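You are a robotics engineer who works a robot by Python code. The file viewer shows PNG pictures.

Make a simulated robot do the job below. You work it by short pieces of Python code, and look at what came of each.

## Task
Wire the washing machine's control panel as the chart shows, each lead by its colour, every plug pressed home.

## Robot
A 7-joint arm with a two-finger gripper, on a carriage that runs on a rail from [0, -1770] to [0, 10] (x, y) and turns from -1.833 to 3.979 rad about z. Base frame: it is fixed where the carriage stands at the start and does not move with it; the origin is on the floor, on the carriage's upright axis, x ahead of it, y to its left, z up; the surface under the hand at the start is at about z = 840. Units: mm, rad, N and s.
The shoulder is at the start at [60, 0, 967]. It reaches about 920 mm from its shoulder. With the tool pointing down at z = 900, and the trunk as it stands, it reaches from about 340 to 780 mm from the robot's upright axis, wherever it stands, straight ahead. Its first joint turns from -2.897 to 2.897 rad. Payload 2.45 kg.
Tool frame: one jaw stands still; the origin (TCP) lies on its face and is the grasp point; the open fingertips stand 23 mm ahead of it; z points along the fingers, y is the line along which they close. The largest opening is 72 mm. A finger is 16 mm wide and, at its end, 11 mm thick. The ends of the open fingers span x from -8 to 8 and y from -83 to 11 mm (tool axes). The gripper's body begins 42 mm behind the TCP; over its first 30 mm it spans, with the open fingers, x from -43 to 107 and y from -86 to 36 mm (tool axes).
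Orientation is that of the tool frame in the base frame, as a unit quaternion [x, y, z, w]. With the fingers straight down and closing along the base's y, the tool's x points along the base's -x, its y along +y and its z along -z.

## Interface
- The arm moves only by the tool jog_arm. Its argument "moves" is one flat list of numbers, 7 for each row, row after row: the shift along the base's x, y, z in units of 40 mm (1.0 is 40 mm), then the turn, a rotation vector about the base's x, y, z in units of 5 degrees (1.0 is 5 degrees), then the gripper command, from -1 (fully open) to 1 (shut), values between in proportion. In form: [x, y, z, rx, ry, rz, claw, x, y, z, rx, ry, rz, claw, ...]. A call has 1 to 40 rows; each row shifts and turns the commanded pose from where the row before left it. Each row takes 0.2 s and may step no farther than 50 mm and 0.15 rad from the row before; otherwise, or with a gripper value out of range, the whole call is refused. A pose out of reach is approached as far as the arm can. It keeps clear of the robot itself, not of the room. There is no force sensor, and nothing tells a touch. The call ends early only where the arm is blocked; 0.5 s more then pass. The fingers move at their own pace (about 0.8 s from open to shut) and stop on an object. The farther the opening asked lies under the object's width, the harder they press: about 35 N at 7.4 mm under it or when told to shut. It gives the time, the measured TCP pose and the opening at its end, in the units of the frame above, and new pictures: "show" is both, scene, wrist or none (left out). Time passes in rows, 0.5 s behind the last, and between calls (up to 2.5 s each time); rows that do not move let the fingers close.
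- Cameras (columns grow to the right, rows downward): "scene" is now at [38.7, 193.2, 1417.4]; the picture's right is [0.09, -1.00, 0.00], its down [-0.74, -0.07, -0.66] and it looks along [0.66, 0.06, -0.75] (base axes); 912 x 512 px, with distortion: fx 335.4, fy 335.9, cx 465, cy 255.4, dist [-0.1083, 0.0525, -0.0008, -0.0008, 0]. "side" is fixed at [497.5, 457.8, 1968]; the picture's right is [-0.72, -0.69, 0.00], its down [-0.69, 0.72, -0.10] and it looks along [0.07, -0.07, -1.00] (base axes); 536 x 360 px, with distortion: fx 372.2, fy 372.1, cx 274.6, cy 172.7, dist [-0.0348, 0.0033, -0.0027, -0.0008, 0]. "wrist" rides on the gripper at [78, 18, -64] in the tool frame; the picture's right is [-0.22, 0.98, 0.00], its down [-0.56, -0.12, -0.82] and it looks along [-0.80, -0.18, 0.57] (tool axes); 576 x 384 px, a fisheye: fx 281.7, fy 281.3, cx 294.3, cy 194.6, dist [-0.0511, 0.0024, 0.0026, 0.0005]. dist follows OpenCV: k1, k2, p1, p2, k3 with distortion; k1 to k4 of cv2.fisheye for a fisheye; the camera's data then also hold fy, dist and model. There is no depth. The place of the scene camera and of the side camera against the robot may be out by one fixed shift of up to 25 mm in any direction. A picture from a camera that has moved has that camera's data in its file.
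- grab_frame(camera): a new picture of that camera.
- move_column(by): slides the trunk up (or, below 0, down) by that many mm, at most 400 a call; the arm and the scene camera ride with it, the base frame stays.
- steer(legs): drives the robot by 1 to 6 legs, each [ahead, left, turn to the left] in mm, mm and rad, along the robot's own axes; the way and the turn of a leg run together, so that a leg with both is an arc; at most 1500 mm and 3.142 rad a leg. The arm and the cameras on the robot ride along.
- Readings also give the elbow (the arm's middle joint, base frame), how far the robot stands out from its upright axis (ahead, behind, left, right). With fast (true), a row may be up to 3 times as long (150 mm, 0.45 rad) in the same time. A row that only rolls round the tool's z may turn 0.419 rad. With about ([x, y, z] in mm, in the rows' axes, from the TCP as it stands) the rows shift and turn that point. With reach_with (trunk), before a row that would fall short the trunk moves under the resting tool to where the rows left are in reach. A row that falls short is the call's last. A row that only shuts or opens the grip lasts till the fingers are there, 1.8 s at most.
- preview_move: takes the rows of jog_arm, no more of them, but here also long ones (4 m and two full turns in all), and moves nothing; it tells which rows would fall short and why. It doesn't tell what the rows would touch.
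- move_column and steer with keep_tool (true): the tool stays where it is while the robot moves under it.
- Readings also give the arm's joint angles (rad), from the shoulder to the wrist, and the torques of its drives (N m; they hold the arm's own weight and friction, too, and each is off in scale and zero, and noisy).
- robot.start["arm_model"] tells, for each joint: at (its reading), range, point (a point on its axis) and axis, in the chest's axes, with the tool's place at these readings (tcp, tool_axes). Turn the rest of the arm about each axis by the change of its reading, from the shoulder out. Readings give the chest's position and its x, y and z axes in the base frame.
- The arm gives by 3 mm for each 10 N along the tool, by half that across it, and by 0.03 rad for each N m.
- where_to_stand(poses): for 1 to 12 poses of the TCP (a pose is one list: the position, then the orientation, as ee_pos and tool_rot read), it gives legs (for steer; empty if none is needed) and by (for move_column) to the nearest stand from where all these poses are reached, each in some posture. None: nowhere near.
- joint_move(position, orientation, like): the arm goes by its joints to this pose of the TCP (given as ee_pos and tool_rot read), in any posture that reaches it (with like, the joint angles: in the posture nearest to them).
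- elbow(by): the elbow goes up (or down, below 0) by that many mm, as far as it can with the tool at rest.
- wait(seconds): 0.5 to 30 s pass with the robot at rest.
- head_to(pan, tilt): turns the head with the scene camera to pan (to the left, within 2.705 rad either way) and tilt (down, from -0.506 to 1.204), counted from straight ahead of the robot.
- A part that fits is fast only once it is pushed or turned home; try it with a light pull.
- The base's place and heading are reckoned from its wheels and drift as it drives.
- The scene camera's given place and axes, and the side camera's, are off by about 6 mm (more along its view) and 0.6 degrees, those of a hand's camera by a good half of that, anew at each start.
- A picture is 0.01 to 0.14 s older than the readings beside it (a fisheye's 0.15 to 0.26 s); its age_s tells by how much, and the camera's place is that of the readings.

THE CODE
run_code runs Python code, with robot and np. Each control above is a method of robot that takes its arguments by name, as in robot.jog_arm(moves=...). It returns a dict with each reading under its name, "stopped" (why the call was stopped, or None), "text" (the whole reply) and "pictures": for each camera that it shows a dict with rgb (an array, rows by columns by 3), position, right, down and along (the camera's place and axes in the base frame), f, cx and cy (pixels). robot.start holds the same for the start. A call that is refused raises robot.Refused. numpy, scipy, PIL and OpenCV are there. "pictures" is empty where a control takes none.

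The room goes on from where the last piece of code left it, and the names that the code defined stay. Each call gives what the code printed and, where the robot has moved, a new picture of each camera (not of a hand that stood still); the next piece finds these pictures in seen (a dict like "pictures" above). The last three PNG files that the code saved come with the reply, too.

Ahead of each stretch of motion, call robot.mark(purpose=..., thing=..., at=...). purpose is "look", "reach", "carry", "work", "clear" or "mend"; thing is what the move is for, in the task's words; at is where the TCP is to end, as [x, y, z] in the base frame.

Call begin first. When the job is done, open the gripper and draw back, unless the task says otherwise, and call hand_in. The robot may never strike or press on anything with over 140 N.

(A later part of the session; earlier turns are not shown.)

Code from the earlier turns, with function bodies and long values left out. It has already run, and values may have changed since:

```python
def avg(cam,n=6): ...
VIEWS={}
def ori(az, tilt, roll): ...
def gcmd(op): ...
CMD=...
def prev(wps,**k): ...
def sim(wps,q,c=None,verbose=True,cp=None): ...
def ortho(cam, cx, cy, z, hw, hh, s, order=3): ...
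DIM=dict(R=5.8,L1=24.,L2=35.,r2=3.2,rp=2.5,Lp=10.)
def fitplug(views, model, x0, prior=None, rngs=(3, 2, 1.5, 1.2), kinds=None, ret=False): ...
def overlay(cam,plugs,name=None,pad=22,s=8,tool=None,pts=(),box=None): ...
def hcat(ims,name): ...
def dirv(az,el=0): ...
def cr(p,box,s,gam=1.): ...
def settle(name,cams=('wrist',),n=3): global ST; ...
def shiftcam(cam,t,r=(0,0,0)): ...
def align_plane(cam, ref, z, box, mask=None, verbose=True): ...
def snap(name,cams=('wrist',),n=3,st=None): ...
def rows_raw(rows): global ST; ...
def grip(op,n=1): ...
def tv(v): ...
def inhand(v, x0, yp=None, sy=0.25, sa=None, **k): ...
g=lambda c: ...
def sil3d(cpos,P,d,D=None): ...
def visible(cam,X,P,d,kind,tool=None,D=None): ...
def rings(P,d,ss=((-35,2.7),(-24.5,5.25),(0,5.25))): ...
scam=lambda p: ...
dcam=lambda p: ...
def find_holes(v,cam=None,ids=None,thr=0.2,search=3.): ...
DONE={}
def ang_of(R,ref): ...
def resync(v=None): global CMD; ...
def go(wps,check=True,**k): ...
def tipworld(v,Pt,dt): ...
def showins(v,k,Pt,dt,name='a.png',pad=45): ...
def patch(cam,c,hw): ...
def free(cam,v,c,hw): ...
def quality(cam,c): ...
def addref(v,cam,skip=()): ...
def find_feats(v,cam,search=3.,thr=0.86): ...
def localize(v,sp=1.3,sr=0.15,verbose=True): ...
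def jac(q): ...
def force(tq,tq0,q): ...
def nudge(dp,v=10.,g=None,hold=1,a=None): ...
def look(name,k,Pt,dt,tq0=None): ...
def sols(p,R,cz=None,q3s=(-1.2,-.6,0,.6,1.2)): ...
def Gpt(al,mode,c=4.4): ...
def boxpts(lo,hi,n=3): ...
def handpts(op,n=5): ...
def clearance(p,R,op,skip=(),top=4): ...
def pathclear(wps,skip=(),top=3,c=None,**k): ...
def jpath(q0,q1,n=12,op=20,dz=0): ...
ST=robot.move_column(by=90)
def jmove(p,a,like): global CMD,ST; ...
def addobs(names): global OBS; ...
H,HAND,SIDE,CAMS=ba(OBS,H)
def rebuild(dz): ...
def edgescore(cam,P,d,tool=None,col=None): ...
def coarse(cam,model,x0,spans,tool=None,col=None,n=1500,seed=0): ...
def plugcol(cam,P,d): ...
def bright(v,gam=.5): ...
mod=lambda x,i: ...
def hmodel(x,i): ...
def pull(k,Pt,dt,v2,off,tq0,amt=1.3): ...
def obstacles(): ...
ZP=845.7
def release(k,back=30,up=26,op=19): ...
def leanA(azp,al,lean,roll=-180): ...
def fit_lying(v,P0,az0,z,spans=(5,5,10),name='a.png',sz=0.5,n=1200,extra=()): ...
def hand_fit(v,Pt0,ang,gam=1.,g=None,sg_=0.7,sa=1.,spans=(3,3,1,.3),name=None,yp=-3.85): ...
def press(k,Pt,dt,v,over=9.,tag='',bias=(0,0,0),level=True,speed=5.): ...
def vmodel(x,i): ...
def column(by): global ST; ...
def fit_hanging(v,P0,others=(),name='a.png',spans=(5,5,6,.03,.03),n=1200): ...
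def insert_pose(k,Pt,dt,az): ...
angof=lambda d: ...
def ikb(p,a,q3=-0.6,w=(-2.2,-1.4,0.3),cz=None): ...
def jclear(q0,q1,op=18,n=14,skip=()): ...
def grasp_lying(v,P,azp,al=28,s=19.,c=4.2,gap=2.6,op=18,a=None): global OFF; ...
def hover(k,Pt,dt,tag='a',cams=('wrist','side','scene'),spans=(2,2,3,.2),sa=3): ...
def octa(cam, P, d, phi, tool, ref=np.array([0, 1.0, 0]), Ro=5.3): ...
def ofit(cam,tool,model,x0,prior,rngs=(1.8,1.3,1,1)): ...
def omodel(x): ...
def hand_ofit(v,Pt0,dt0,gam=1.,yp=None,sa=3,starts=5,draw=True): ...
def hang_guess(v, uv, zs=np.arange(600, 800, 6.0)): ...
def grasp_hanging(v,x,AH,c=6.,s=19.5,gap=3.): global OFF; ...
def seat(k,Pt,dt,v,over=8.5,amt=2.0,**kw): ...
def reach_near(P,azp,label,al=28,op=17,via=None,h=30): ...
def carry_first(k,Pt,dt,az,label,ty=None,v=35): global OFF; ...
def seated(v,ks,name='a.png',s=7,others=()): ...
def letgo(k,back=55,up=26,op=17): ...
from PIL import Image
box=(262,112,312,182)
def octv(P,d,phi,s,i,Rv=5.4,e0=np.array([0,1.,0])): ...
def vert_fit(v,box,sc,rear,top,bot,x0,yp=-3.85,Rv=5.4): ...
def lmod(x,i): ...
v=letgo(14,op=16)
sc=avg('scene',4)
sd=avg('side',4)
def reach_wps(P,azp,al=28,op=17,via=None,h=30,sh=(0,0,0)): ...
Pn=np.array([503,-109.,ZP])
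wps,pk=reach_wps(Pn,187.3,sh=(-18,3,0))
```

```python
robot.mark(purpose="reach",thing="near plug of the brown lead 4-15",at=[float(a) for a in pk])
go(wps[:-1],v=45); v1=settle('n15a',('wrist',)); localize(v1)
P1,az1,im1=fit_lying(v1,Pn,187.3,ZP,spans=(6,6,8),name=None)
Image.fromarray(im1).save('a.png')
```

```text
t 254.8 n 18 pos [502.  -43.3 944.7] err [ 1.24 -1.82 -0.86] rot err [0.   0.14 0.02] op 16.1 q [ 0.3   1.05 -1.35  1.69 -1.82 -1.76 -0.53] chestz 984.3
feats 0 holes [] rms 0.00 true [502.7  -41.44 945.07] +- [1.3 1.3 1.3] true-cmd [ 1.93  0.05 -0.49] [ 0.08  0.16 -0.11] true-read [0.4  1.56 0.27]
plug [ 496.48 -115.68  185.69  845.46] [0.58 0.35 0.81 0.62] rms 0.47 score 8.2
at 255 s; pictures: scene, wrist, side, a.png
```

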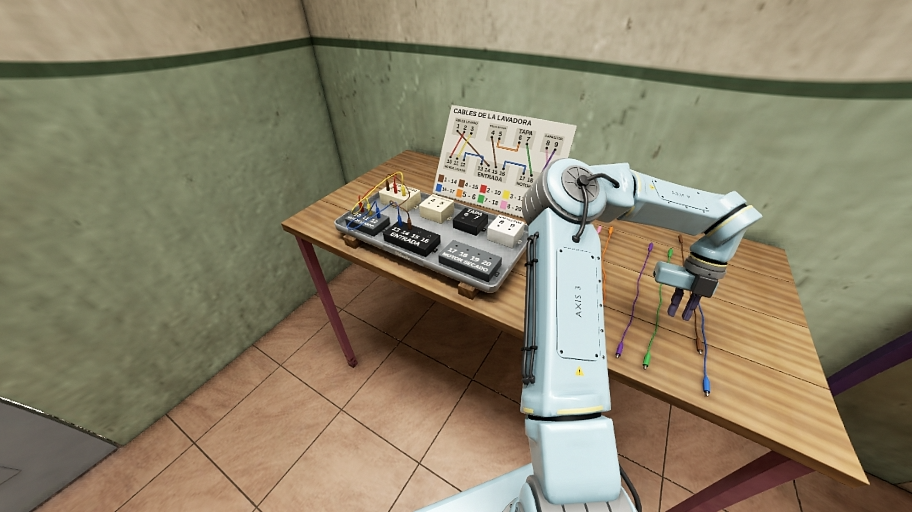

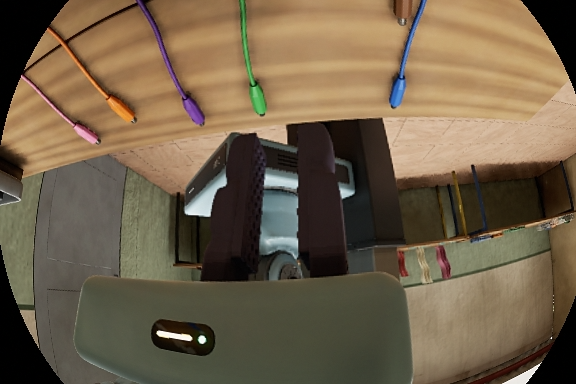

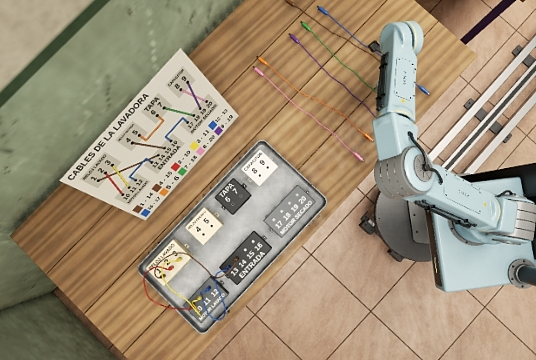

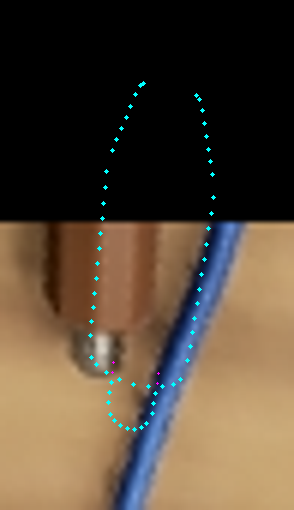

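```python
NEAR={}; ims=[]
for nm,P0,a0 in(('green',(408,-10),180),('purple',(407.5,44.4),177),('orange',(435.4,103.3),182.5),('pink',(415,168),182),('blue',(407,-125),184)):
    P_,a_,im=fit_lying(v1,P0,a0,ZP,spans=(5,4,5),name=None,n=700); NEAR[nm]=(P_,a_); ims.append(im)
hcat(ims,'b.png')
go(wps[-1:],v=35); v=settle('n15b',('wrist',)); localize(v)
Pn2,azp,im=fit_lying(v,[502,-111],187,ZP,spans=(4,3,5),name=None)
hcat([im,ortho(v['cam'],500,-112,843,40,60,6)],'a.png')
```

```text
plug [404.95  -9.78 178.4  842.5 ] [1.43 0.27 0.34 1.04] rms 0.46 score 15.0
plug [404.46  46.46 178.33 842.99] [1.22 0.6  0.34 0.91] rms 0.32 score 15.0
plug [427.81 110.1  184.49 839.73] [1.34 1.19 0.48 1.11] rms 0.61 score 15.0
plug [416.56 167.95 182.57 845.69] [0.68 0.77 0.65 0.48] rms 0.33 score 15.0
plug [ 406.83 -124.77  183.08  845.64] [0.66 0.28 0.32 0.46] rms 0.28 score 15.0
t 256.5 n 4 pos [ 509.  -109.9  895.9] err [ 0.62 -0.34  0.34] rot err [-0.23  0.06 -0.15] op 16.1 q [ 0.5   1.19 -1.28  1.54 -1.85 -1.83 -0.53] chestz 984.4
feats 0 holes [] rms 0.00 true [ 509.65 -108.46  896.32] +- [1.3 1.3 1.3] true-cmd [1.27 1.1  0.75] [-0.28  0.03 -0.11] true-read [0.55 1.24 0.22]
plug [ 504.04 -109.98  188.45  846.64] [0.72 0.08 0.23 0.44] rms 0.29 score 11.0
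at 257 s; pictures: scene, wrist, side, b.png, a.png
```

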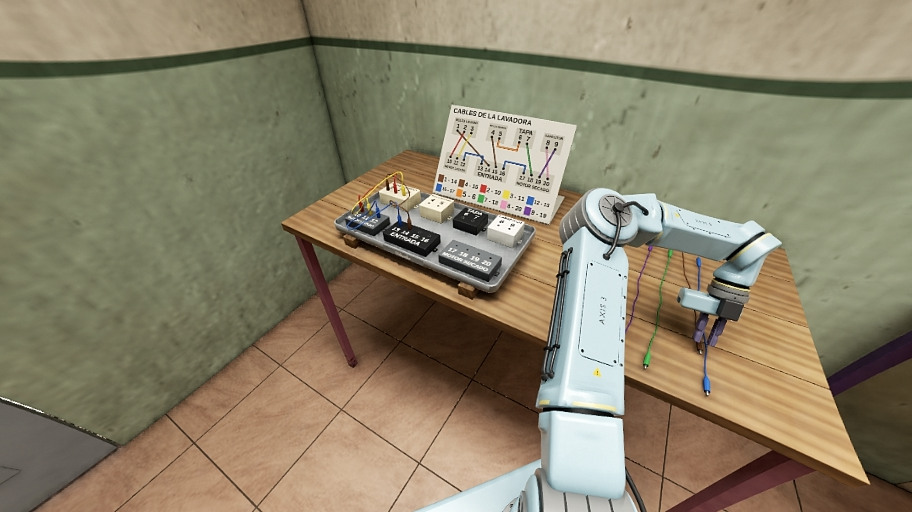

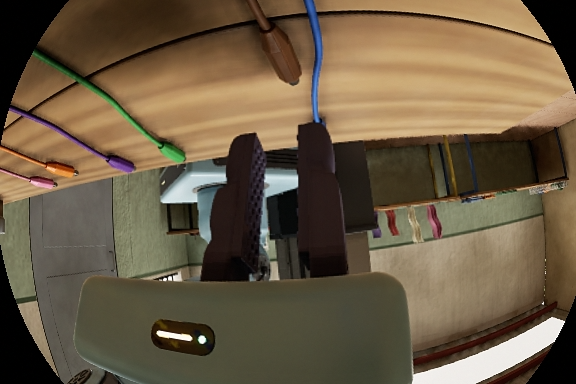

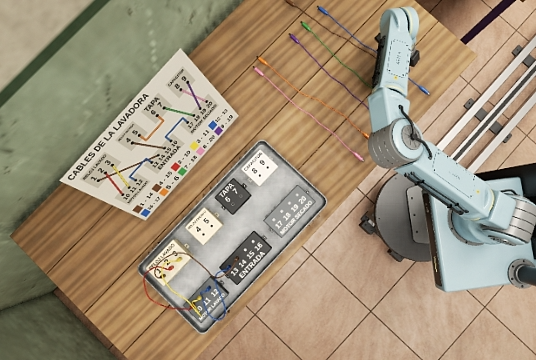

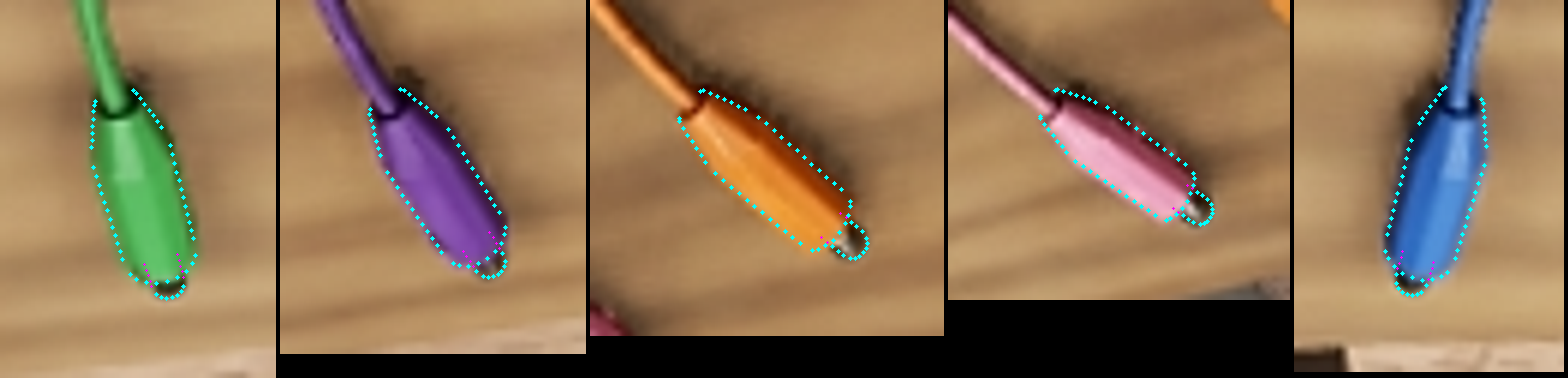

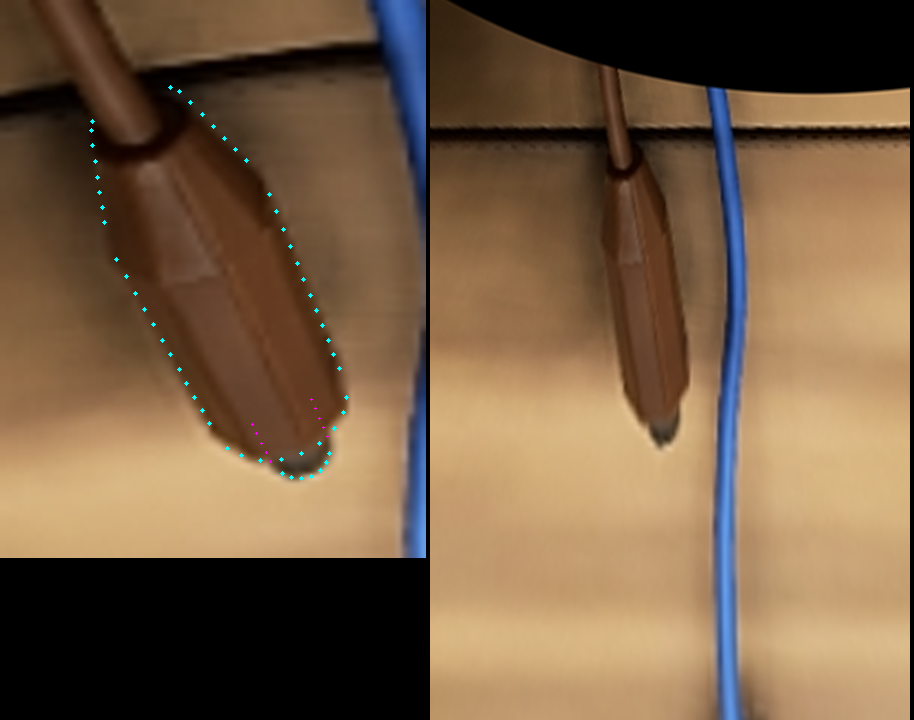

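```python
Pn=np.array([503.2,-110.1,846.0]); azp=188.4
OFF=v['loc'][0]-CMD['p']; a=(azp-180,-28,-180); R=ori(*a); G,dG=Gpt(28,'A',4.2)
pk=Pn-19*dirv(azp)-R@(G+[0,-2.6,0]); u=dirv(azp); lf=dirv(azp-90); gq=gcmd(17); print(pk,lf,clearance(pk,R,17))
L=pk+38*u+13*lf-OFF
wps=[(L+[0,0,9],a,gq),(L+[0,0,.4],a,gq),(pk+36*u-OFF+[0,0,.3]-0.5*lf,a,gq),(pk+28*u-OFF+[0,0,.3]-0.3*lf,a,gq),(pk-OFF,a,gq)]
go(wps,v=11,hold=1)
v=settle('n15c',('wrist','scene'))
hcat([cr(v['pics']['wrist'],(220,60,360,200),5,.6),cr(v['pics']['scene'],(660,300,750,400),7)],'a.png')
```

```text
[ 526.64 -113.21  865.86] [-0.15  0.99  0.  ] [(1.0, 'fix', 'table'), (1.0, 'mov', 'table'), (29.9, 'cam', 'table'), (31.8, 'fix', 'frame')]
t 259.2 n 11 pos [ 525.  -113.9  867.4] err [-0.37  0.41  2.29] rot err [-0.33 -0.06 -0.28] op 16.1 q [ 0.54  1.24 -1.23  1.48 -1.84 -1.8  -0.52] chestz 984.4
at 260 s; pictures: scene, wrist, side, a.png
```

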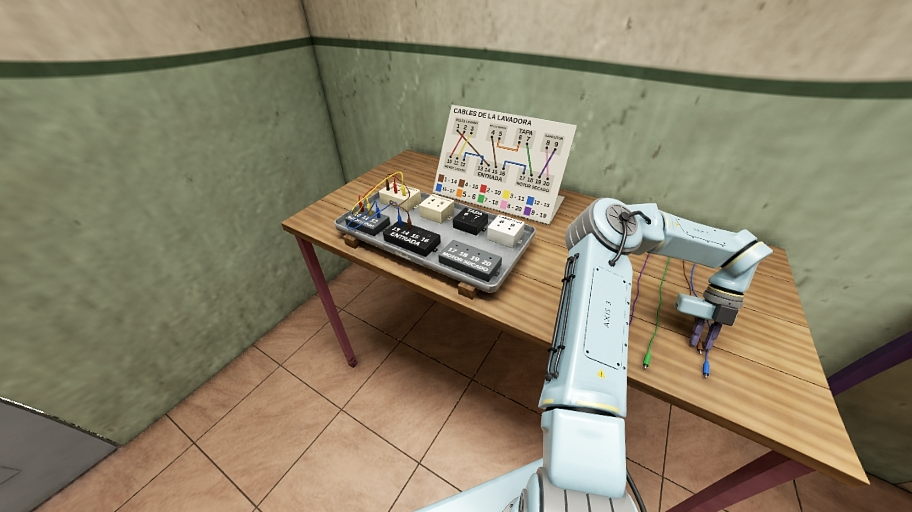

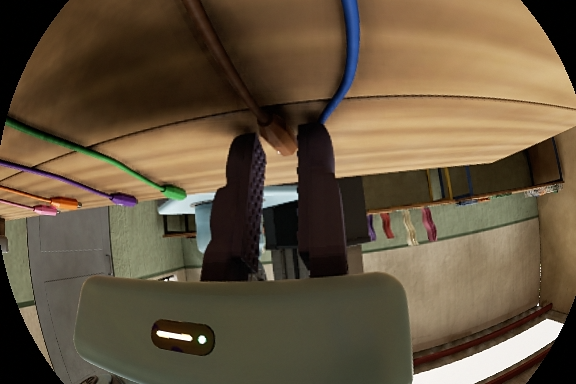

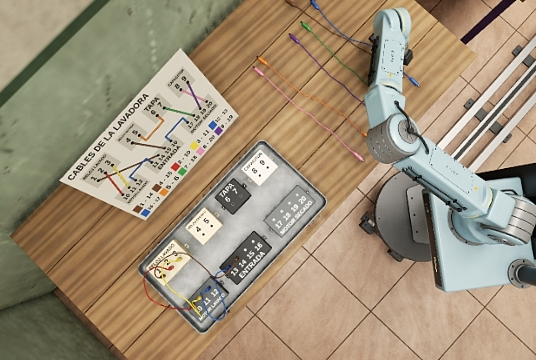

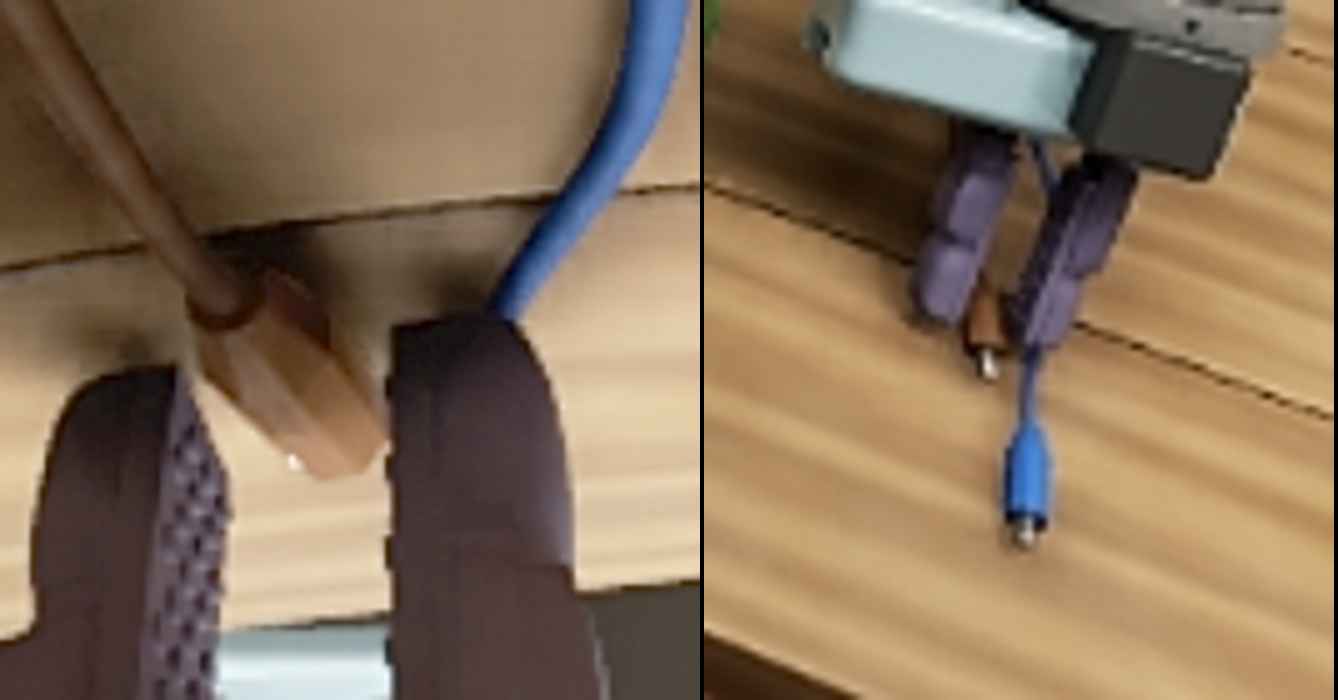

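```python
localize(v); c_,t_=tv(v)
def tmod(x,i):
    a=np.radians(x[2]); d=np.array([np.cos(a),x[4],np.sin(a)]); return np.array([x[0],x[3],x[1]]),d/np.linalg.norm(d),DIM
cb=bright(v,.6)
xx,s_=coarse(cb,tmod,[-10.75,28.2,152,-6.5,0],(3,3,1,1.5,.02),t_,n=1500)
xx,sg,e=fitplug([(cb,t_)],tmod,xx,prior=lambda x:[(x[2]-152)/.5,x[4]/.03],rngs=(2,1.5,1,1)); print(xx,sg,e)
gv=np.array([np.sin(np.radians(152)),-np.cos(np.radians(152))]); print('g',xx[:2]@gv,'nominal',(G+19*dG)[[0,2]]@gv,'corner',np.array([8,23])@gv)
overlay(cb,[tmod(xx,0)[:2]],'a.png',tool=t_,pad=30,s=7)
print('F',force(v['tq'],VIEWS['n15b']['tq'],v['q']), v['p'],CMD['p'])
```

```text
feats 0 holes [] rms 0.00 true [ 524.52 -113.64  867.79] +- [1.3 1.3 1.3] true-cmd [-0.85  0.67  2.68] [-0.36 -0.01 -0.28] true-read [-0.38  0.26  0.39]
[ -8.47  28.19 151.99  -6.92   0.  ] [0.7  0.69 0.38 0.22 0.01] 0.22469448005985446
g 20.913452199855275 nominal 19.86356713804245 corner 24.063567138042448
F [-1.49  0.38  2.58] [ 524.9 -113.9  867.4] [ 525.37 -114.31  865.11]
at 260 s; pictures: a.png
```

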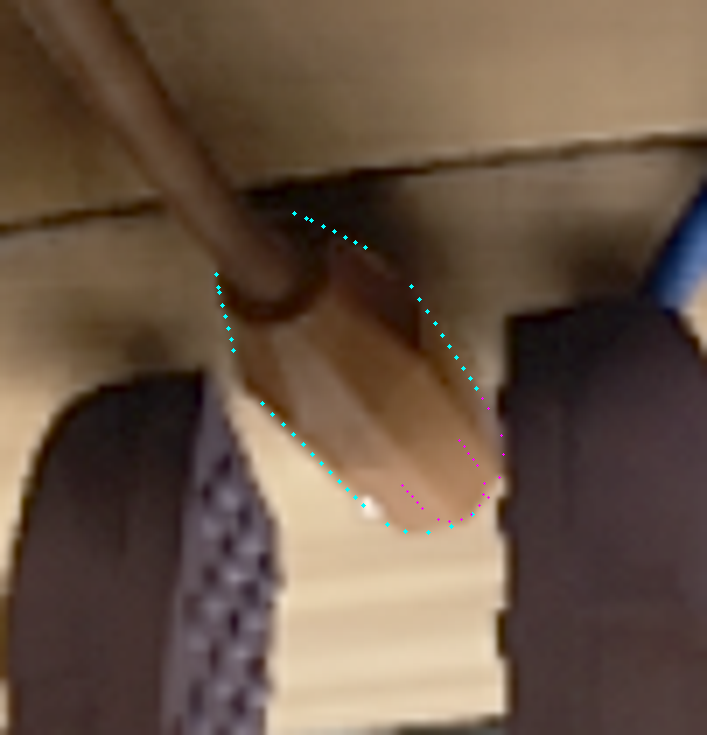

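```python
nudge(1.8*lf-1.2*u+[0,0,-1.0],v=4); grip(0)
v=settle('g15',('wrist',)); print(v['p'],CMD['p'])
Pt,dt,im=hand_fit(v,np.array([-10,-3.9,28.3]),152,gam=.6,name=None)
hcat([im,cr(v['pics']['wrist'],box,12,.6)],'a.png')
```

```text
opening 8.8 None
[ 528.1 -113.3  866.6] [ 526.29 -112.35  864.11]
in hand [-11.25  29.82 150.99  -4.  ] [0.94 0.96 0.6  0.31] rms 0.25 g 21.05 shoulder beyond pad 6.1
at 262 s; pictures: scene, wrist, side, a.png
```

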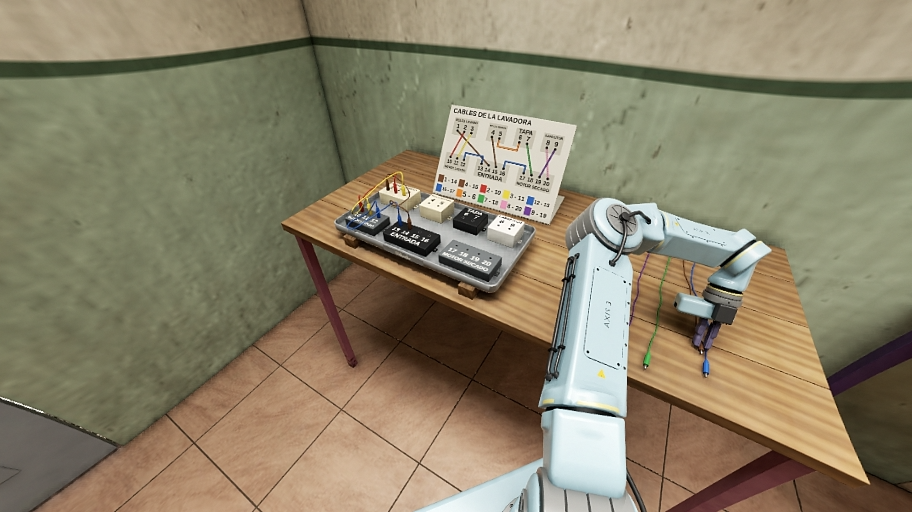

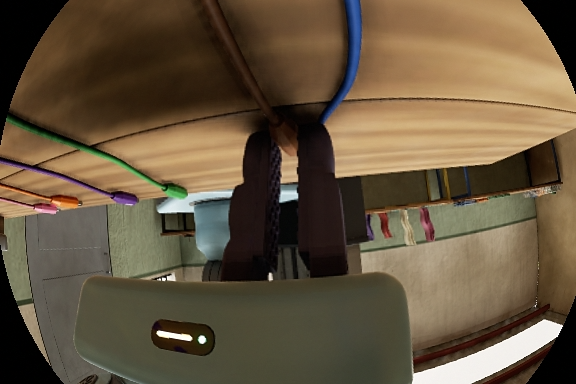

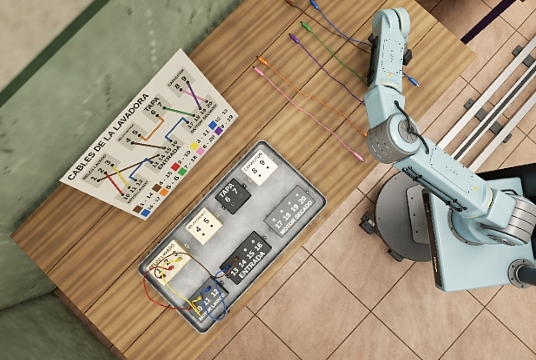

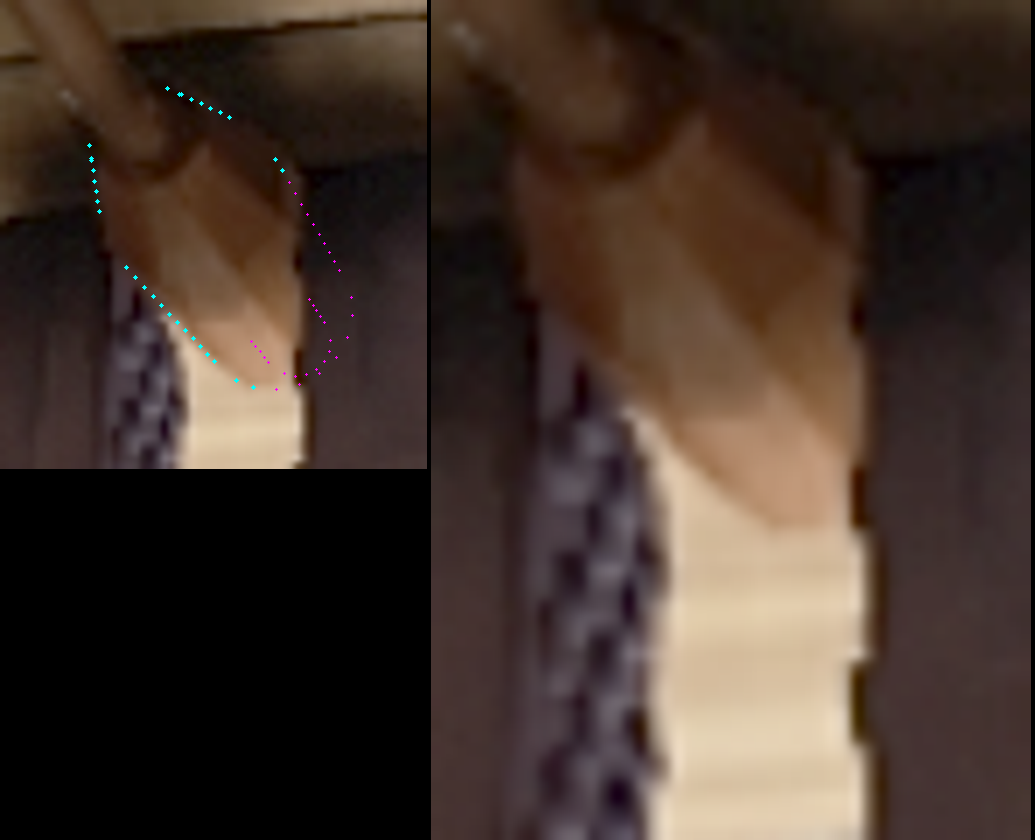

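```python
Pt=np.array([-10.6,-3.85,29.6]); dt=hmodel([0,0,151.6,0],0)[1]
def carry_wps(k,Pt,dt,az,ty=None,xl=365):
    global OFF
    OFF=np.array([0.9,1.2,1.4]); home,AI=insert_pose(k,Pt,dt,az); print(home,AI,clearance(home,ori(*AI),9,top=3)); p=CMD['p']; a0=CMD['a'][0]
    ty=ty or H[k][1]+8; y1=ty-45*np.sin(np.radians(az)); ya=p[1]+25
    aa=lambda x,y:np.degrees(np.arctan2(y-54,x-38))
    for dl in(10,0,20,-10,30):
        wps=[(p+[-10,0,60],(a0,-16,-180),1),([0.5*(p[0]+xl),p[1]+8,1075],(a0*.6+aa(430,p[1])*.2+dl*.5,12,-180),1),([xl,ya,1230],(aa(xl,ya)*.6+dl,38,-180),1)]
        if y1-ya>300: ym=ya+0.55*(y1-55-ya); wps.append(([325,ym,1215],(min(aa(325,ym)*.8+dl,az+10),54,-180),1))
        wps+=[([305,y1-55,1085],(az+dl*.4,60,-180),1),([345,y1,1025],(az,61,-180),1),([home[0]-48,y1*.4+home[1]*.6,home[2]+56],AI,1),(home+[0,0,24]-OFF,AI,1)]
        t=prev(wps+[(home-[0,0,9],AI,1)],v=44)
        print(dl,t)
        if 'every row' in t[1]: break
    print(pathclear(wps,skip=('table',))); return wps,home
wps,home=carry_wps(15,Pt,dt,40,ty=590)
q=sim(wps,ST['joint angles'])
```

```text
[472.8  578.3  926.22] (40, np.float64(61.599999999999994), -180) [(5.4, 'fix', 'blk13'), (5.4, 'mov', 'blk13'), (13.6, 'mov', 'plug14')]
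10 (32, 'would fall short: row 29, 30, 31 (row 29: joint 3, 5 at its end (1 is at the shoulder); short by 33.0 mm and 0.017 rad; another posture of the arm reaches the last pose; with reach_with the robot looks for a place from which the rows are in reach)')
0 (32, 'would fall short: row 13, 14, 15, 16 (row 13: joint 3 at its end (1 is at the shoulder); short by 12.0 mm and 0.035 rad; another posture of the arm reaches the last pose; with reach_with the robot looks for a place from which the rows are in reach)')
20 (32, 'every row is in reach')
[(15.5, 'mov', 'plug14'), (29.4, 'fix', 'blk13'), (29.4, 'mov', 'blk13')]
[ 516.29 -112.35  924.11] (np.float64(8.400000000000006), -16, -180) [ 0.48  1.07 -1.28  1.62 -1.84 -1.68 -0.66] err 0.0 step 0.08
[np.float64(445.6452680992068), np.float64(-104.3528016815324), 1075] (np.float64(10.441023673426507), 12, -180) [ 0.22  0.63 -1.57  1.92 -1.84 -1.48 -0.95] err 0.0 step 0.11
[365, np.float64(-87.3528016815324), 1230] (np.float64(5.973526638614624), 38, -180) [-0.31  0.5  -2.32  1.98 -1.63 -1.66 -0.91] err 0.0 step 0.21
[325, np.float64(239.03224590356854), 1215] (np.float64(46.24827803254594), 54, -180) [-1.04  0.84 -2.45  2.24 -1.11 -1.87 -0.91] err 0.0 step 0.16
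[305, np.float64(506.0745575641057), 1085] (48.0, 60, -180) [-1.22  1.25 -1.93  2.16 -0.74 -1.34 -0.77] err 0.0 step 0.09
[345, np.float64(561.0745575641057), 1025] (40, 61, -180) [-1.14  1.39 -1.78  2.   -0.73 -1.09 -0.66] err 0.0 step 0.08
[np.float64(424.80429089613256), np.float64(571.4121524331983), np.float64(982.2177988873956)] (40, np.float64(61.599999999999994), -180) [-0.95  1.42 -1.66  1.87 -0.58 -1.06 -0.78] err 0.0 step 0.07
[471.9  577.1  948.82] (40, np.float64(61.599999999999994), -180) [-0.83  1.46 -1.59  1.77 -0.5  -1.03 -0.83] err 0.0 step 0.06
at 262 s; pictures: scene, wrist, side
```

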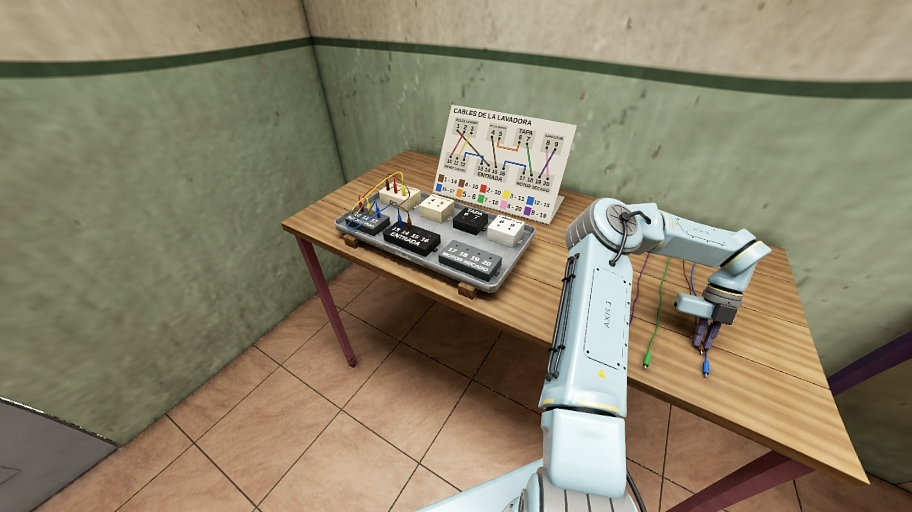

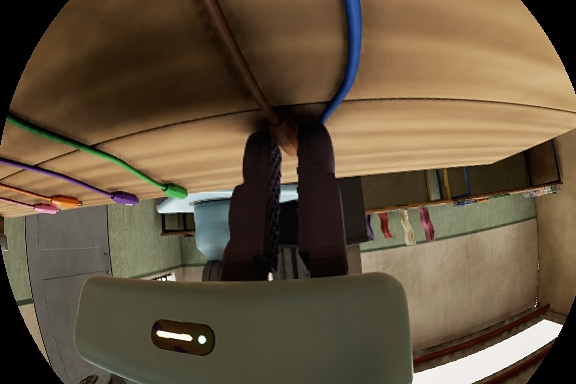

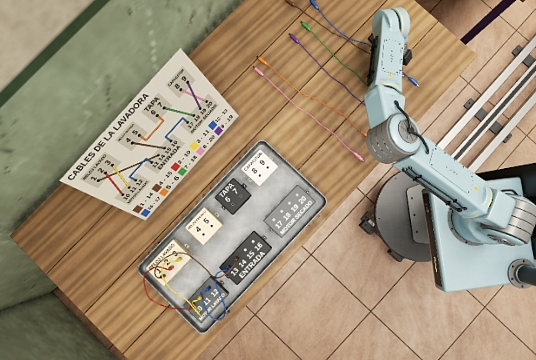

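```python
def carry_wps(k,Pt,dt,az,ty=None,xl=385,t1=20,t2=42,dls=(14,22,6,30,0)):
    global OFF
    OFF=np.array([0.9,1.2,1.4]); home,AI=insert_pose(k,Pt,dt,az); print(home,AI,clearance(home,ori(*AI),9,top=3)); p=CMD['p']; a0=CMD['a'][0]
    ty=ty or H[k][1]+8; y1=ty-45*np.sin(np.radians(az)); ya=p[1]+25
    aa=lambda x,y:np.degrees(np.arctan2(y-54,x-38))
    for dl in dls:
        wps=[(p+[-6,0,60],(a0,-18,-180),1),([0.5*(p[0]+xl),p[1]+8,1070],(a0*.6+aa(430,p[1])*.2+dl*.4,t1*.2,-180),1),([xl,ya,1205],(aa(xl,ya)*.6+dl,t1,-180),1)]
        if y1-ya>300: ym=ya+0.55*(y1-55-ya); wps.append(([335,ym,1195],(min(aa(335,ym)*.8+dl,az+10),t2,-180),1))
        wps+=[([305,y1-55,1085],(az+dl*.4,56,-180),1),([345,y1,1025],(az,61,-180),1),([home[0]-48,y1*.4+home[1]*.6,home[2]+56],AI,1),(home+[0,0,24]-OFF,AI,1)]
        t=prev(wps+[(home-[0,0,9],AI,1)],v=44)
        print(dl,t)
        if 'every row' in t[1]: break
    print(pathclear(wps,skip=('table',))); return wps,home
wps,home=carry_wps(15,Pt,dt,40,ty=590)
q=sim(wps,ST['joint angles'])
```

```text
[472.8  578.3  926.22] (40, np.float64(61.599999999999994), -180) [(5.4, 'fix', 'blk13'), (5.4, 'mov', 'blk13'), (13.6, 'mov', 'plug14')]
14 (31, 'every row is in reach')
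[(15.5, 'mov', 'plug14'), (29.4, 'fix', 'blk13'), (29.4, 'mov', 'blk13')]
[ 520.29 -112.35  924.11] (np.float64(8.400000000000006), -18, -180) [ 0.49  1.09 -1.28  1.58 -1.84 -1.72 -0.62] err 0.0 step 0.07
[np.float64(455.6452680992068), np.float64(-104.3528016815324), 1070] (np.float64(6.0410236734265075), 4.0, -180) [ 0.27  0.7  -1.53  1.83 -1.89 -1.58 -0.76] err 0.0 step 0.10
[385, np.float64(-87.3528016815324), 1205] (np.float64(0.7016853013129136), 20, -180) [-0.17  0.5  -2.07  1.85 -1.88 -1.67 -0.63] err 0.0 step 0.16
[335, np.float64(239.03224590356854), 1195] (np.float64(39.538463486811494), 42, -180) [-1.08  0.81 -2.37  2.17 -1.4  -1.68 -0.8 ] err 0.0 step 0.14
[305, np.float64(506.0745575641057), 1085] (45.6, 56, -180) [-1.25  1.18 -1.9   2.12 -0.91 -1.23 -0.74] err 0.0 step 0.07
[345, np.float64(561.0745575641057), 1025] (40, 61, -180) [-1.15  1.33 -1.74  2.   -0.76 -1.02 -0.73] err 0.0 step 0.07
[np.float64(424.80429089613256), np.float64(571.4121524331983), np.float64(982.2177988873956)] (40, np.float64(61.599999999999994), -180) [-0.95  1.37 -1.61  1.87 -0.59 -1.01 -0.85] err 0.0 step 0.07
[471.9  577.1  948.82] (40, np.float64(61.599999999999994), -180) [-0.83  1.41 -1.55  1.77 -0.52 -0.99 -0.9 ] err 0.0 step 0.06
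at 262 s; pictures: scene, wrist, side
```

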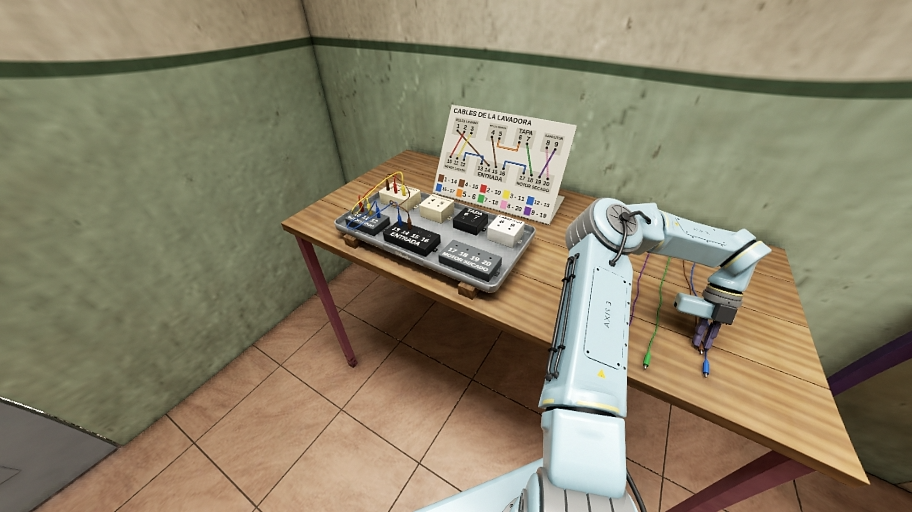

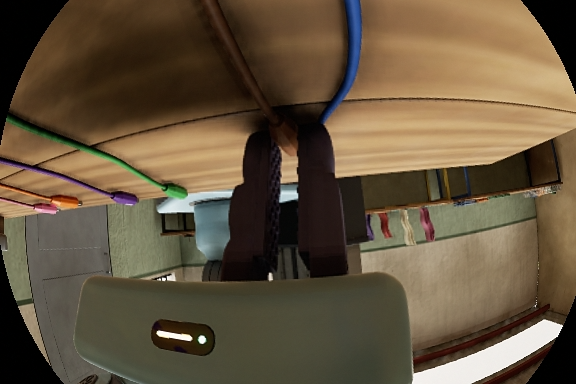

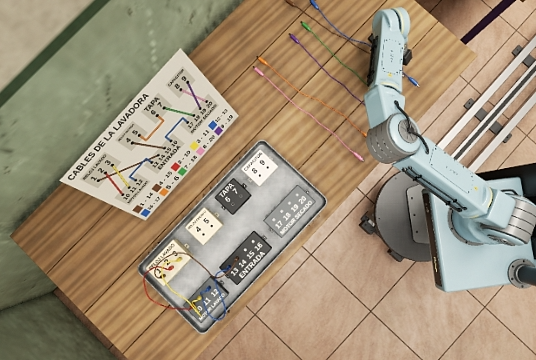

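```python
wps[2]=([385,wps[2][0][1],1220],wps[2][1],1); wps[3]=([335,wps[3][0][1],1210],wps[3][1],1)
print(prev(wps+[(home-[0,0,9],wps[-1][1],1)],v=44))
robot.mark(purpose="carry",thing="brown lead 4-15, first plug to socket 15",at=[float(a) for a in home])
go(wps[:2],v=35)
v=settle('c15',('wrist','scene','side'),n=2)
hcat([cr(v['pics']['scene'],(540,130,820,410),3),ortho(dcam(v['pics']['side']),640,-40,845,180,290,1.45)],'a.png')
```

```text
(31, 'every row is in reach')
t 263.7 n 8 pos [ 455.9 -104.4 1071. ] err [ 0.25 -0.05  1.  ] rot err [-0.1   0.21 -0.08] op 8.8 q [ 0.27  0.77 -1.6   1.83 -1.8  -1.66 -0.78] chestz 986.0
at 264 s; pictures: scene, wrist, side, a.png
```

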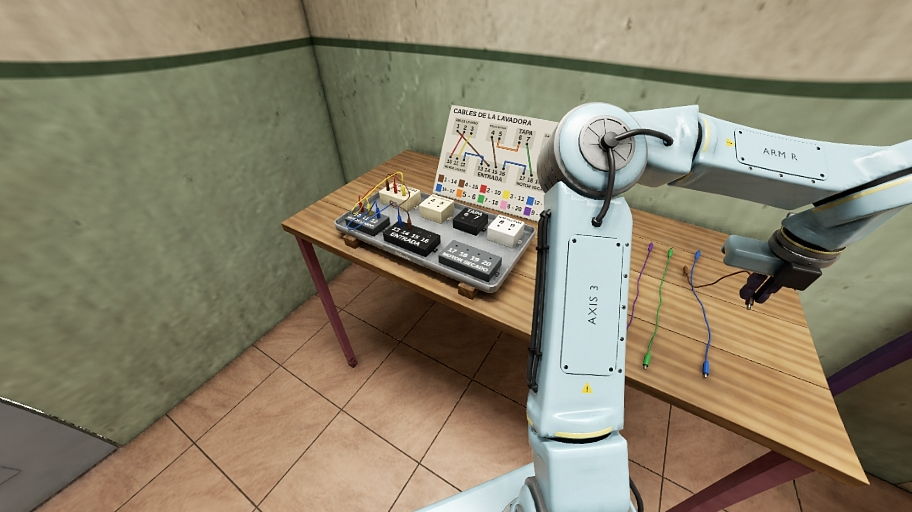

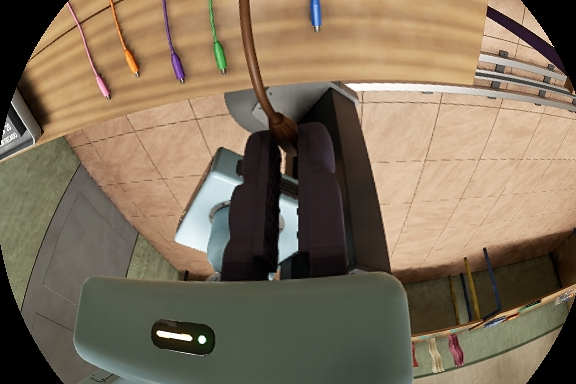

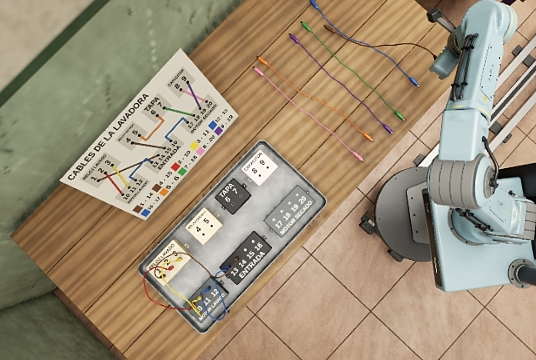

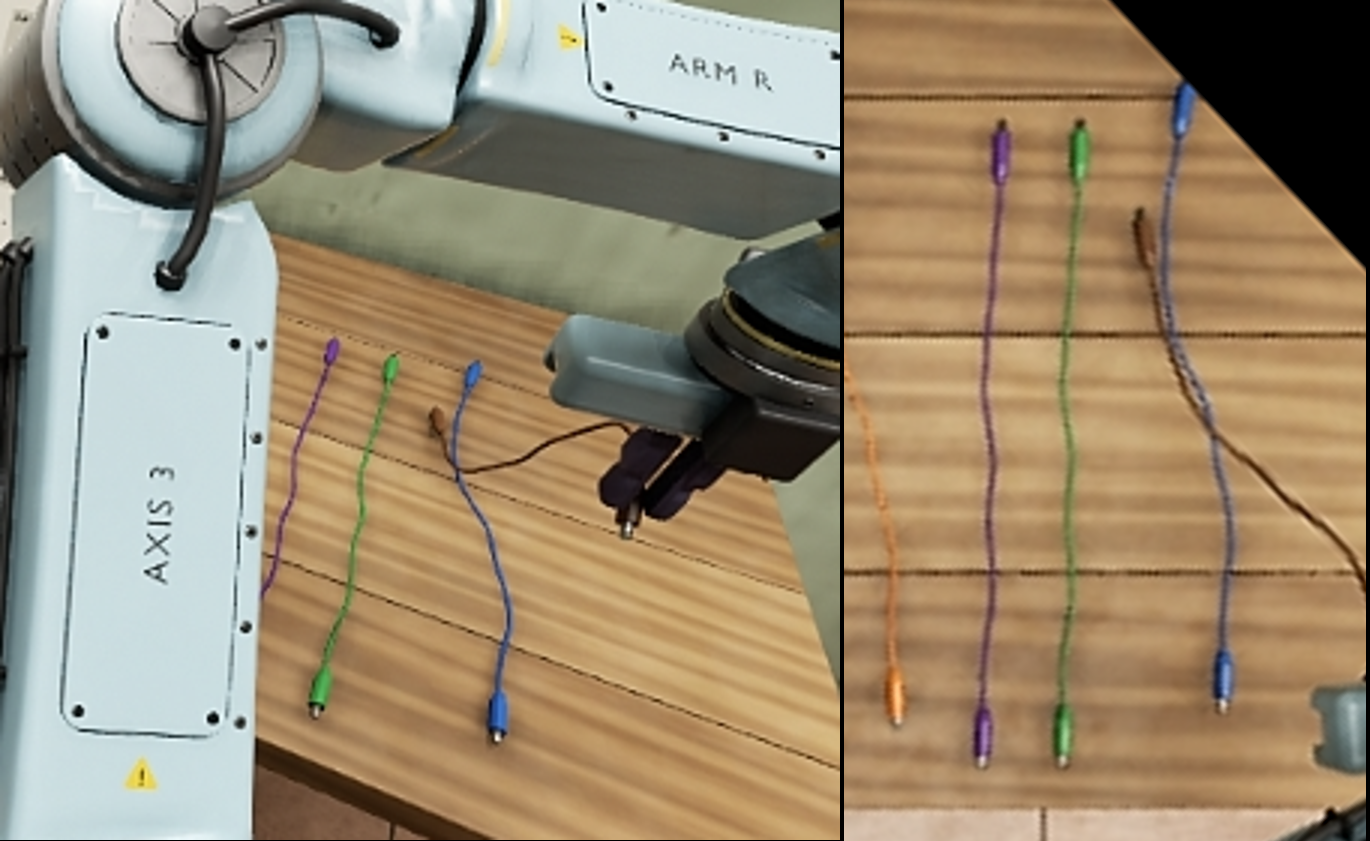

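```python
sc=avg('scene',5); sd=avg('side',5)
hcat([cr(sc,(672,245,732,315),12),cr(sd,(318,5,398,65),12)],'a.png')
```

```text
at 264 s; pictures: a.png
```

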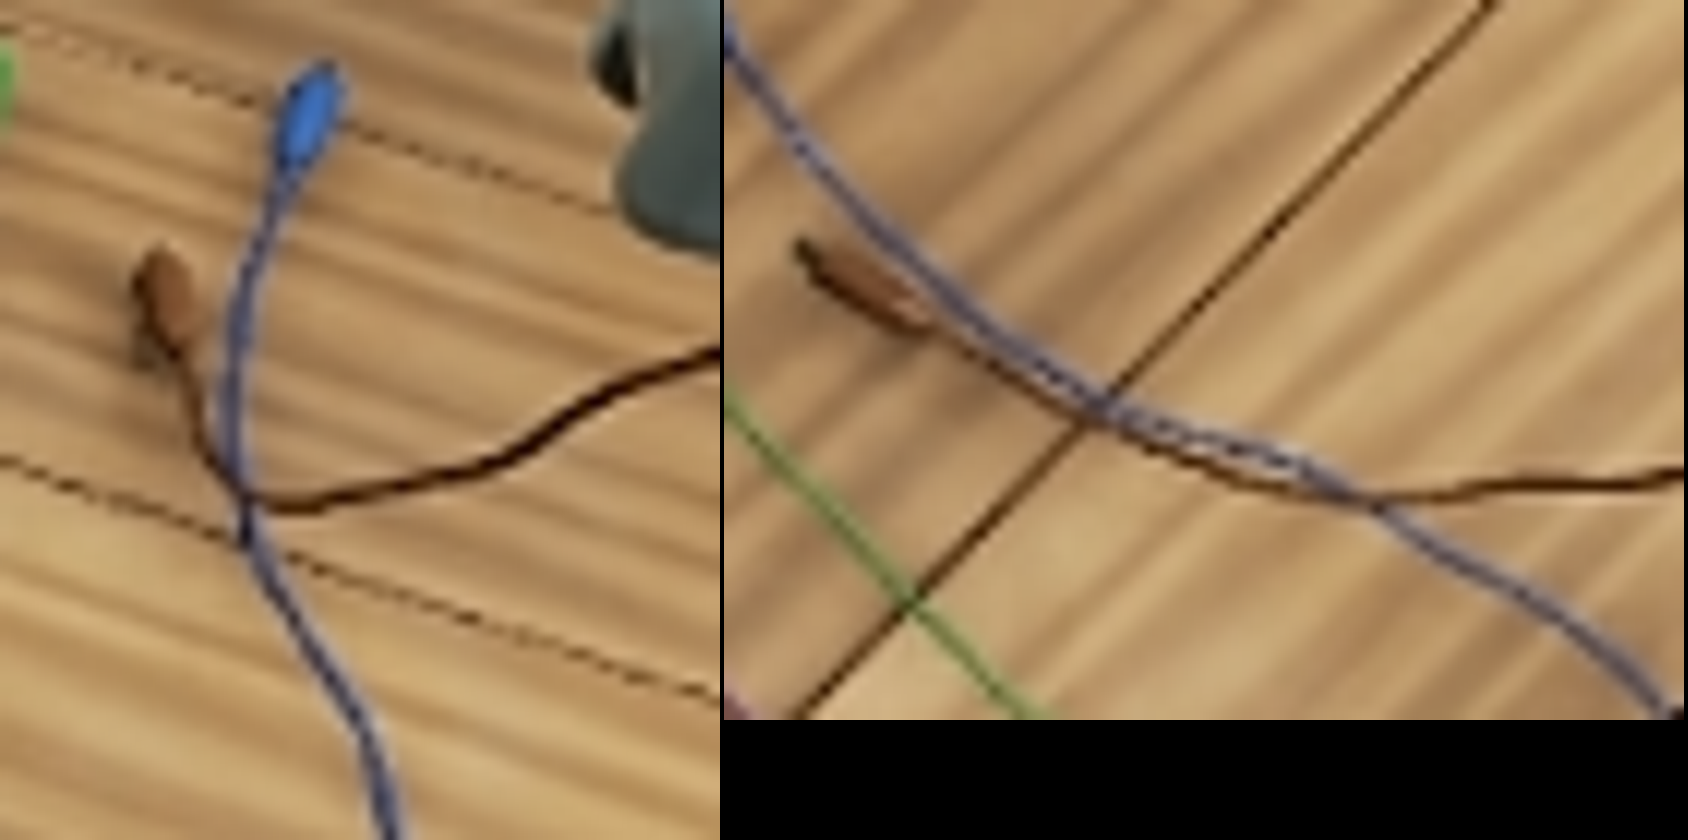

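```python
w2=[([385,-68,1220],wps[2][1],1)]+wps[3:]
print(prev(w2+[(home-[0,0,9],wps[-1][1],1)],v=35))
go(w2,v=35)
v,Pt2,dt2=hover(15,Pt,dt)
Image.fromarray(cr(v['pics']['wrist'],box,12,.7)).save('b.png')
```

```text
(32, 'every row is in reach')
t 270.9 n 31 pos [474.6 576.5 948.6] err [ 2.7  -0.6  -0.22] rot err [-0.23 -0.01 -0.12] op 8.8 q [-0.81  1.59 -1.74  1.76 -0.44 -1.18 -0.64] chestz 982.1
feats 28 holes [6, 7, 17, 18, 19, 20] rms 0.12 true [475.24 576.97 949.54] +- [0.07 0.08 0.07] true-cmd [ 3.33 -0.14  0.72] [-0.17 -0.05 -0.15] true-read [0.54 0.57 1.04]
in hand [ -7.2   25.13 152.47  -2.44] [0.82 0.88 0.56 0.28] rms 0.36 g 18.68 shoulder beyond pad 0.3
tip-hole [ 1.51 -4.12 18.51] axis deg [-0.62 -0.72]
at 273 s; pictures: scene, wrist, side, a.png, b.png
```

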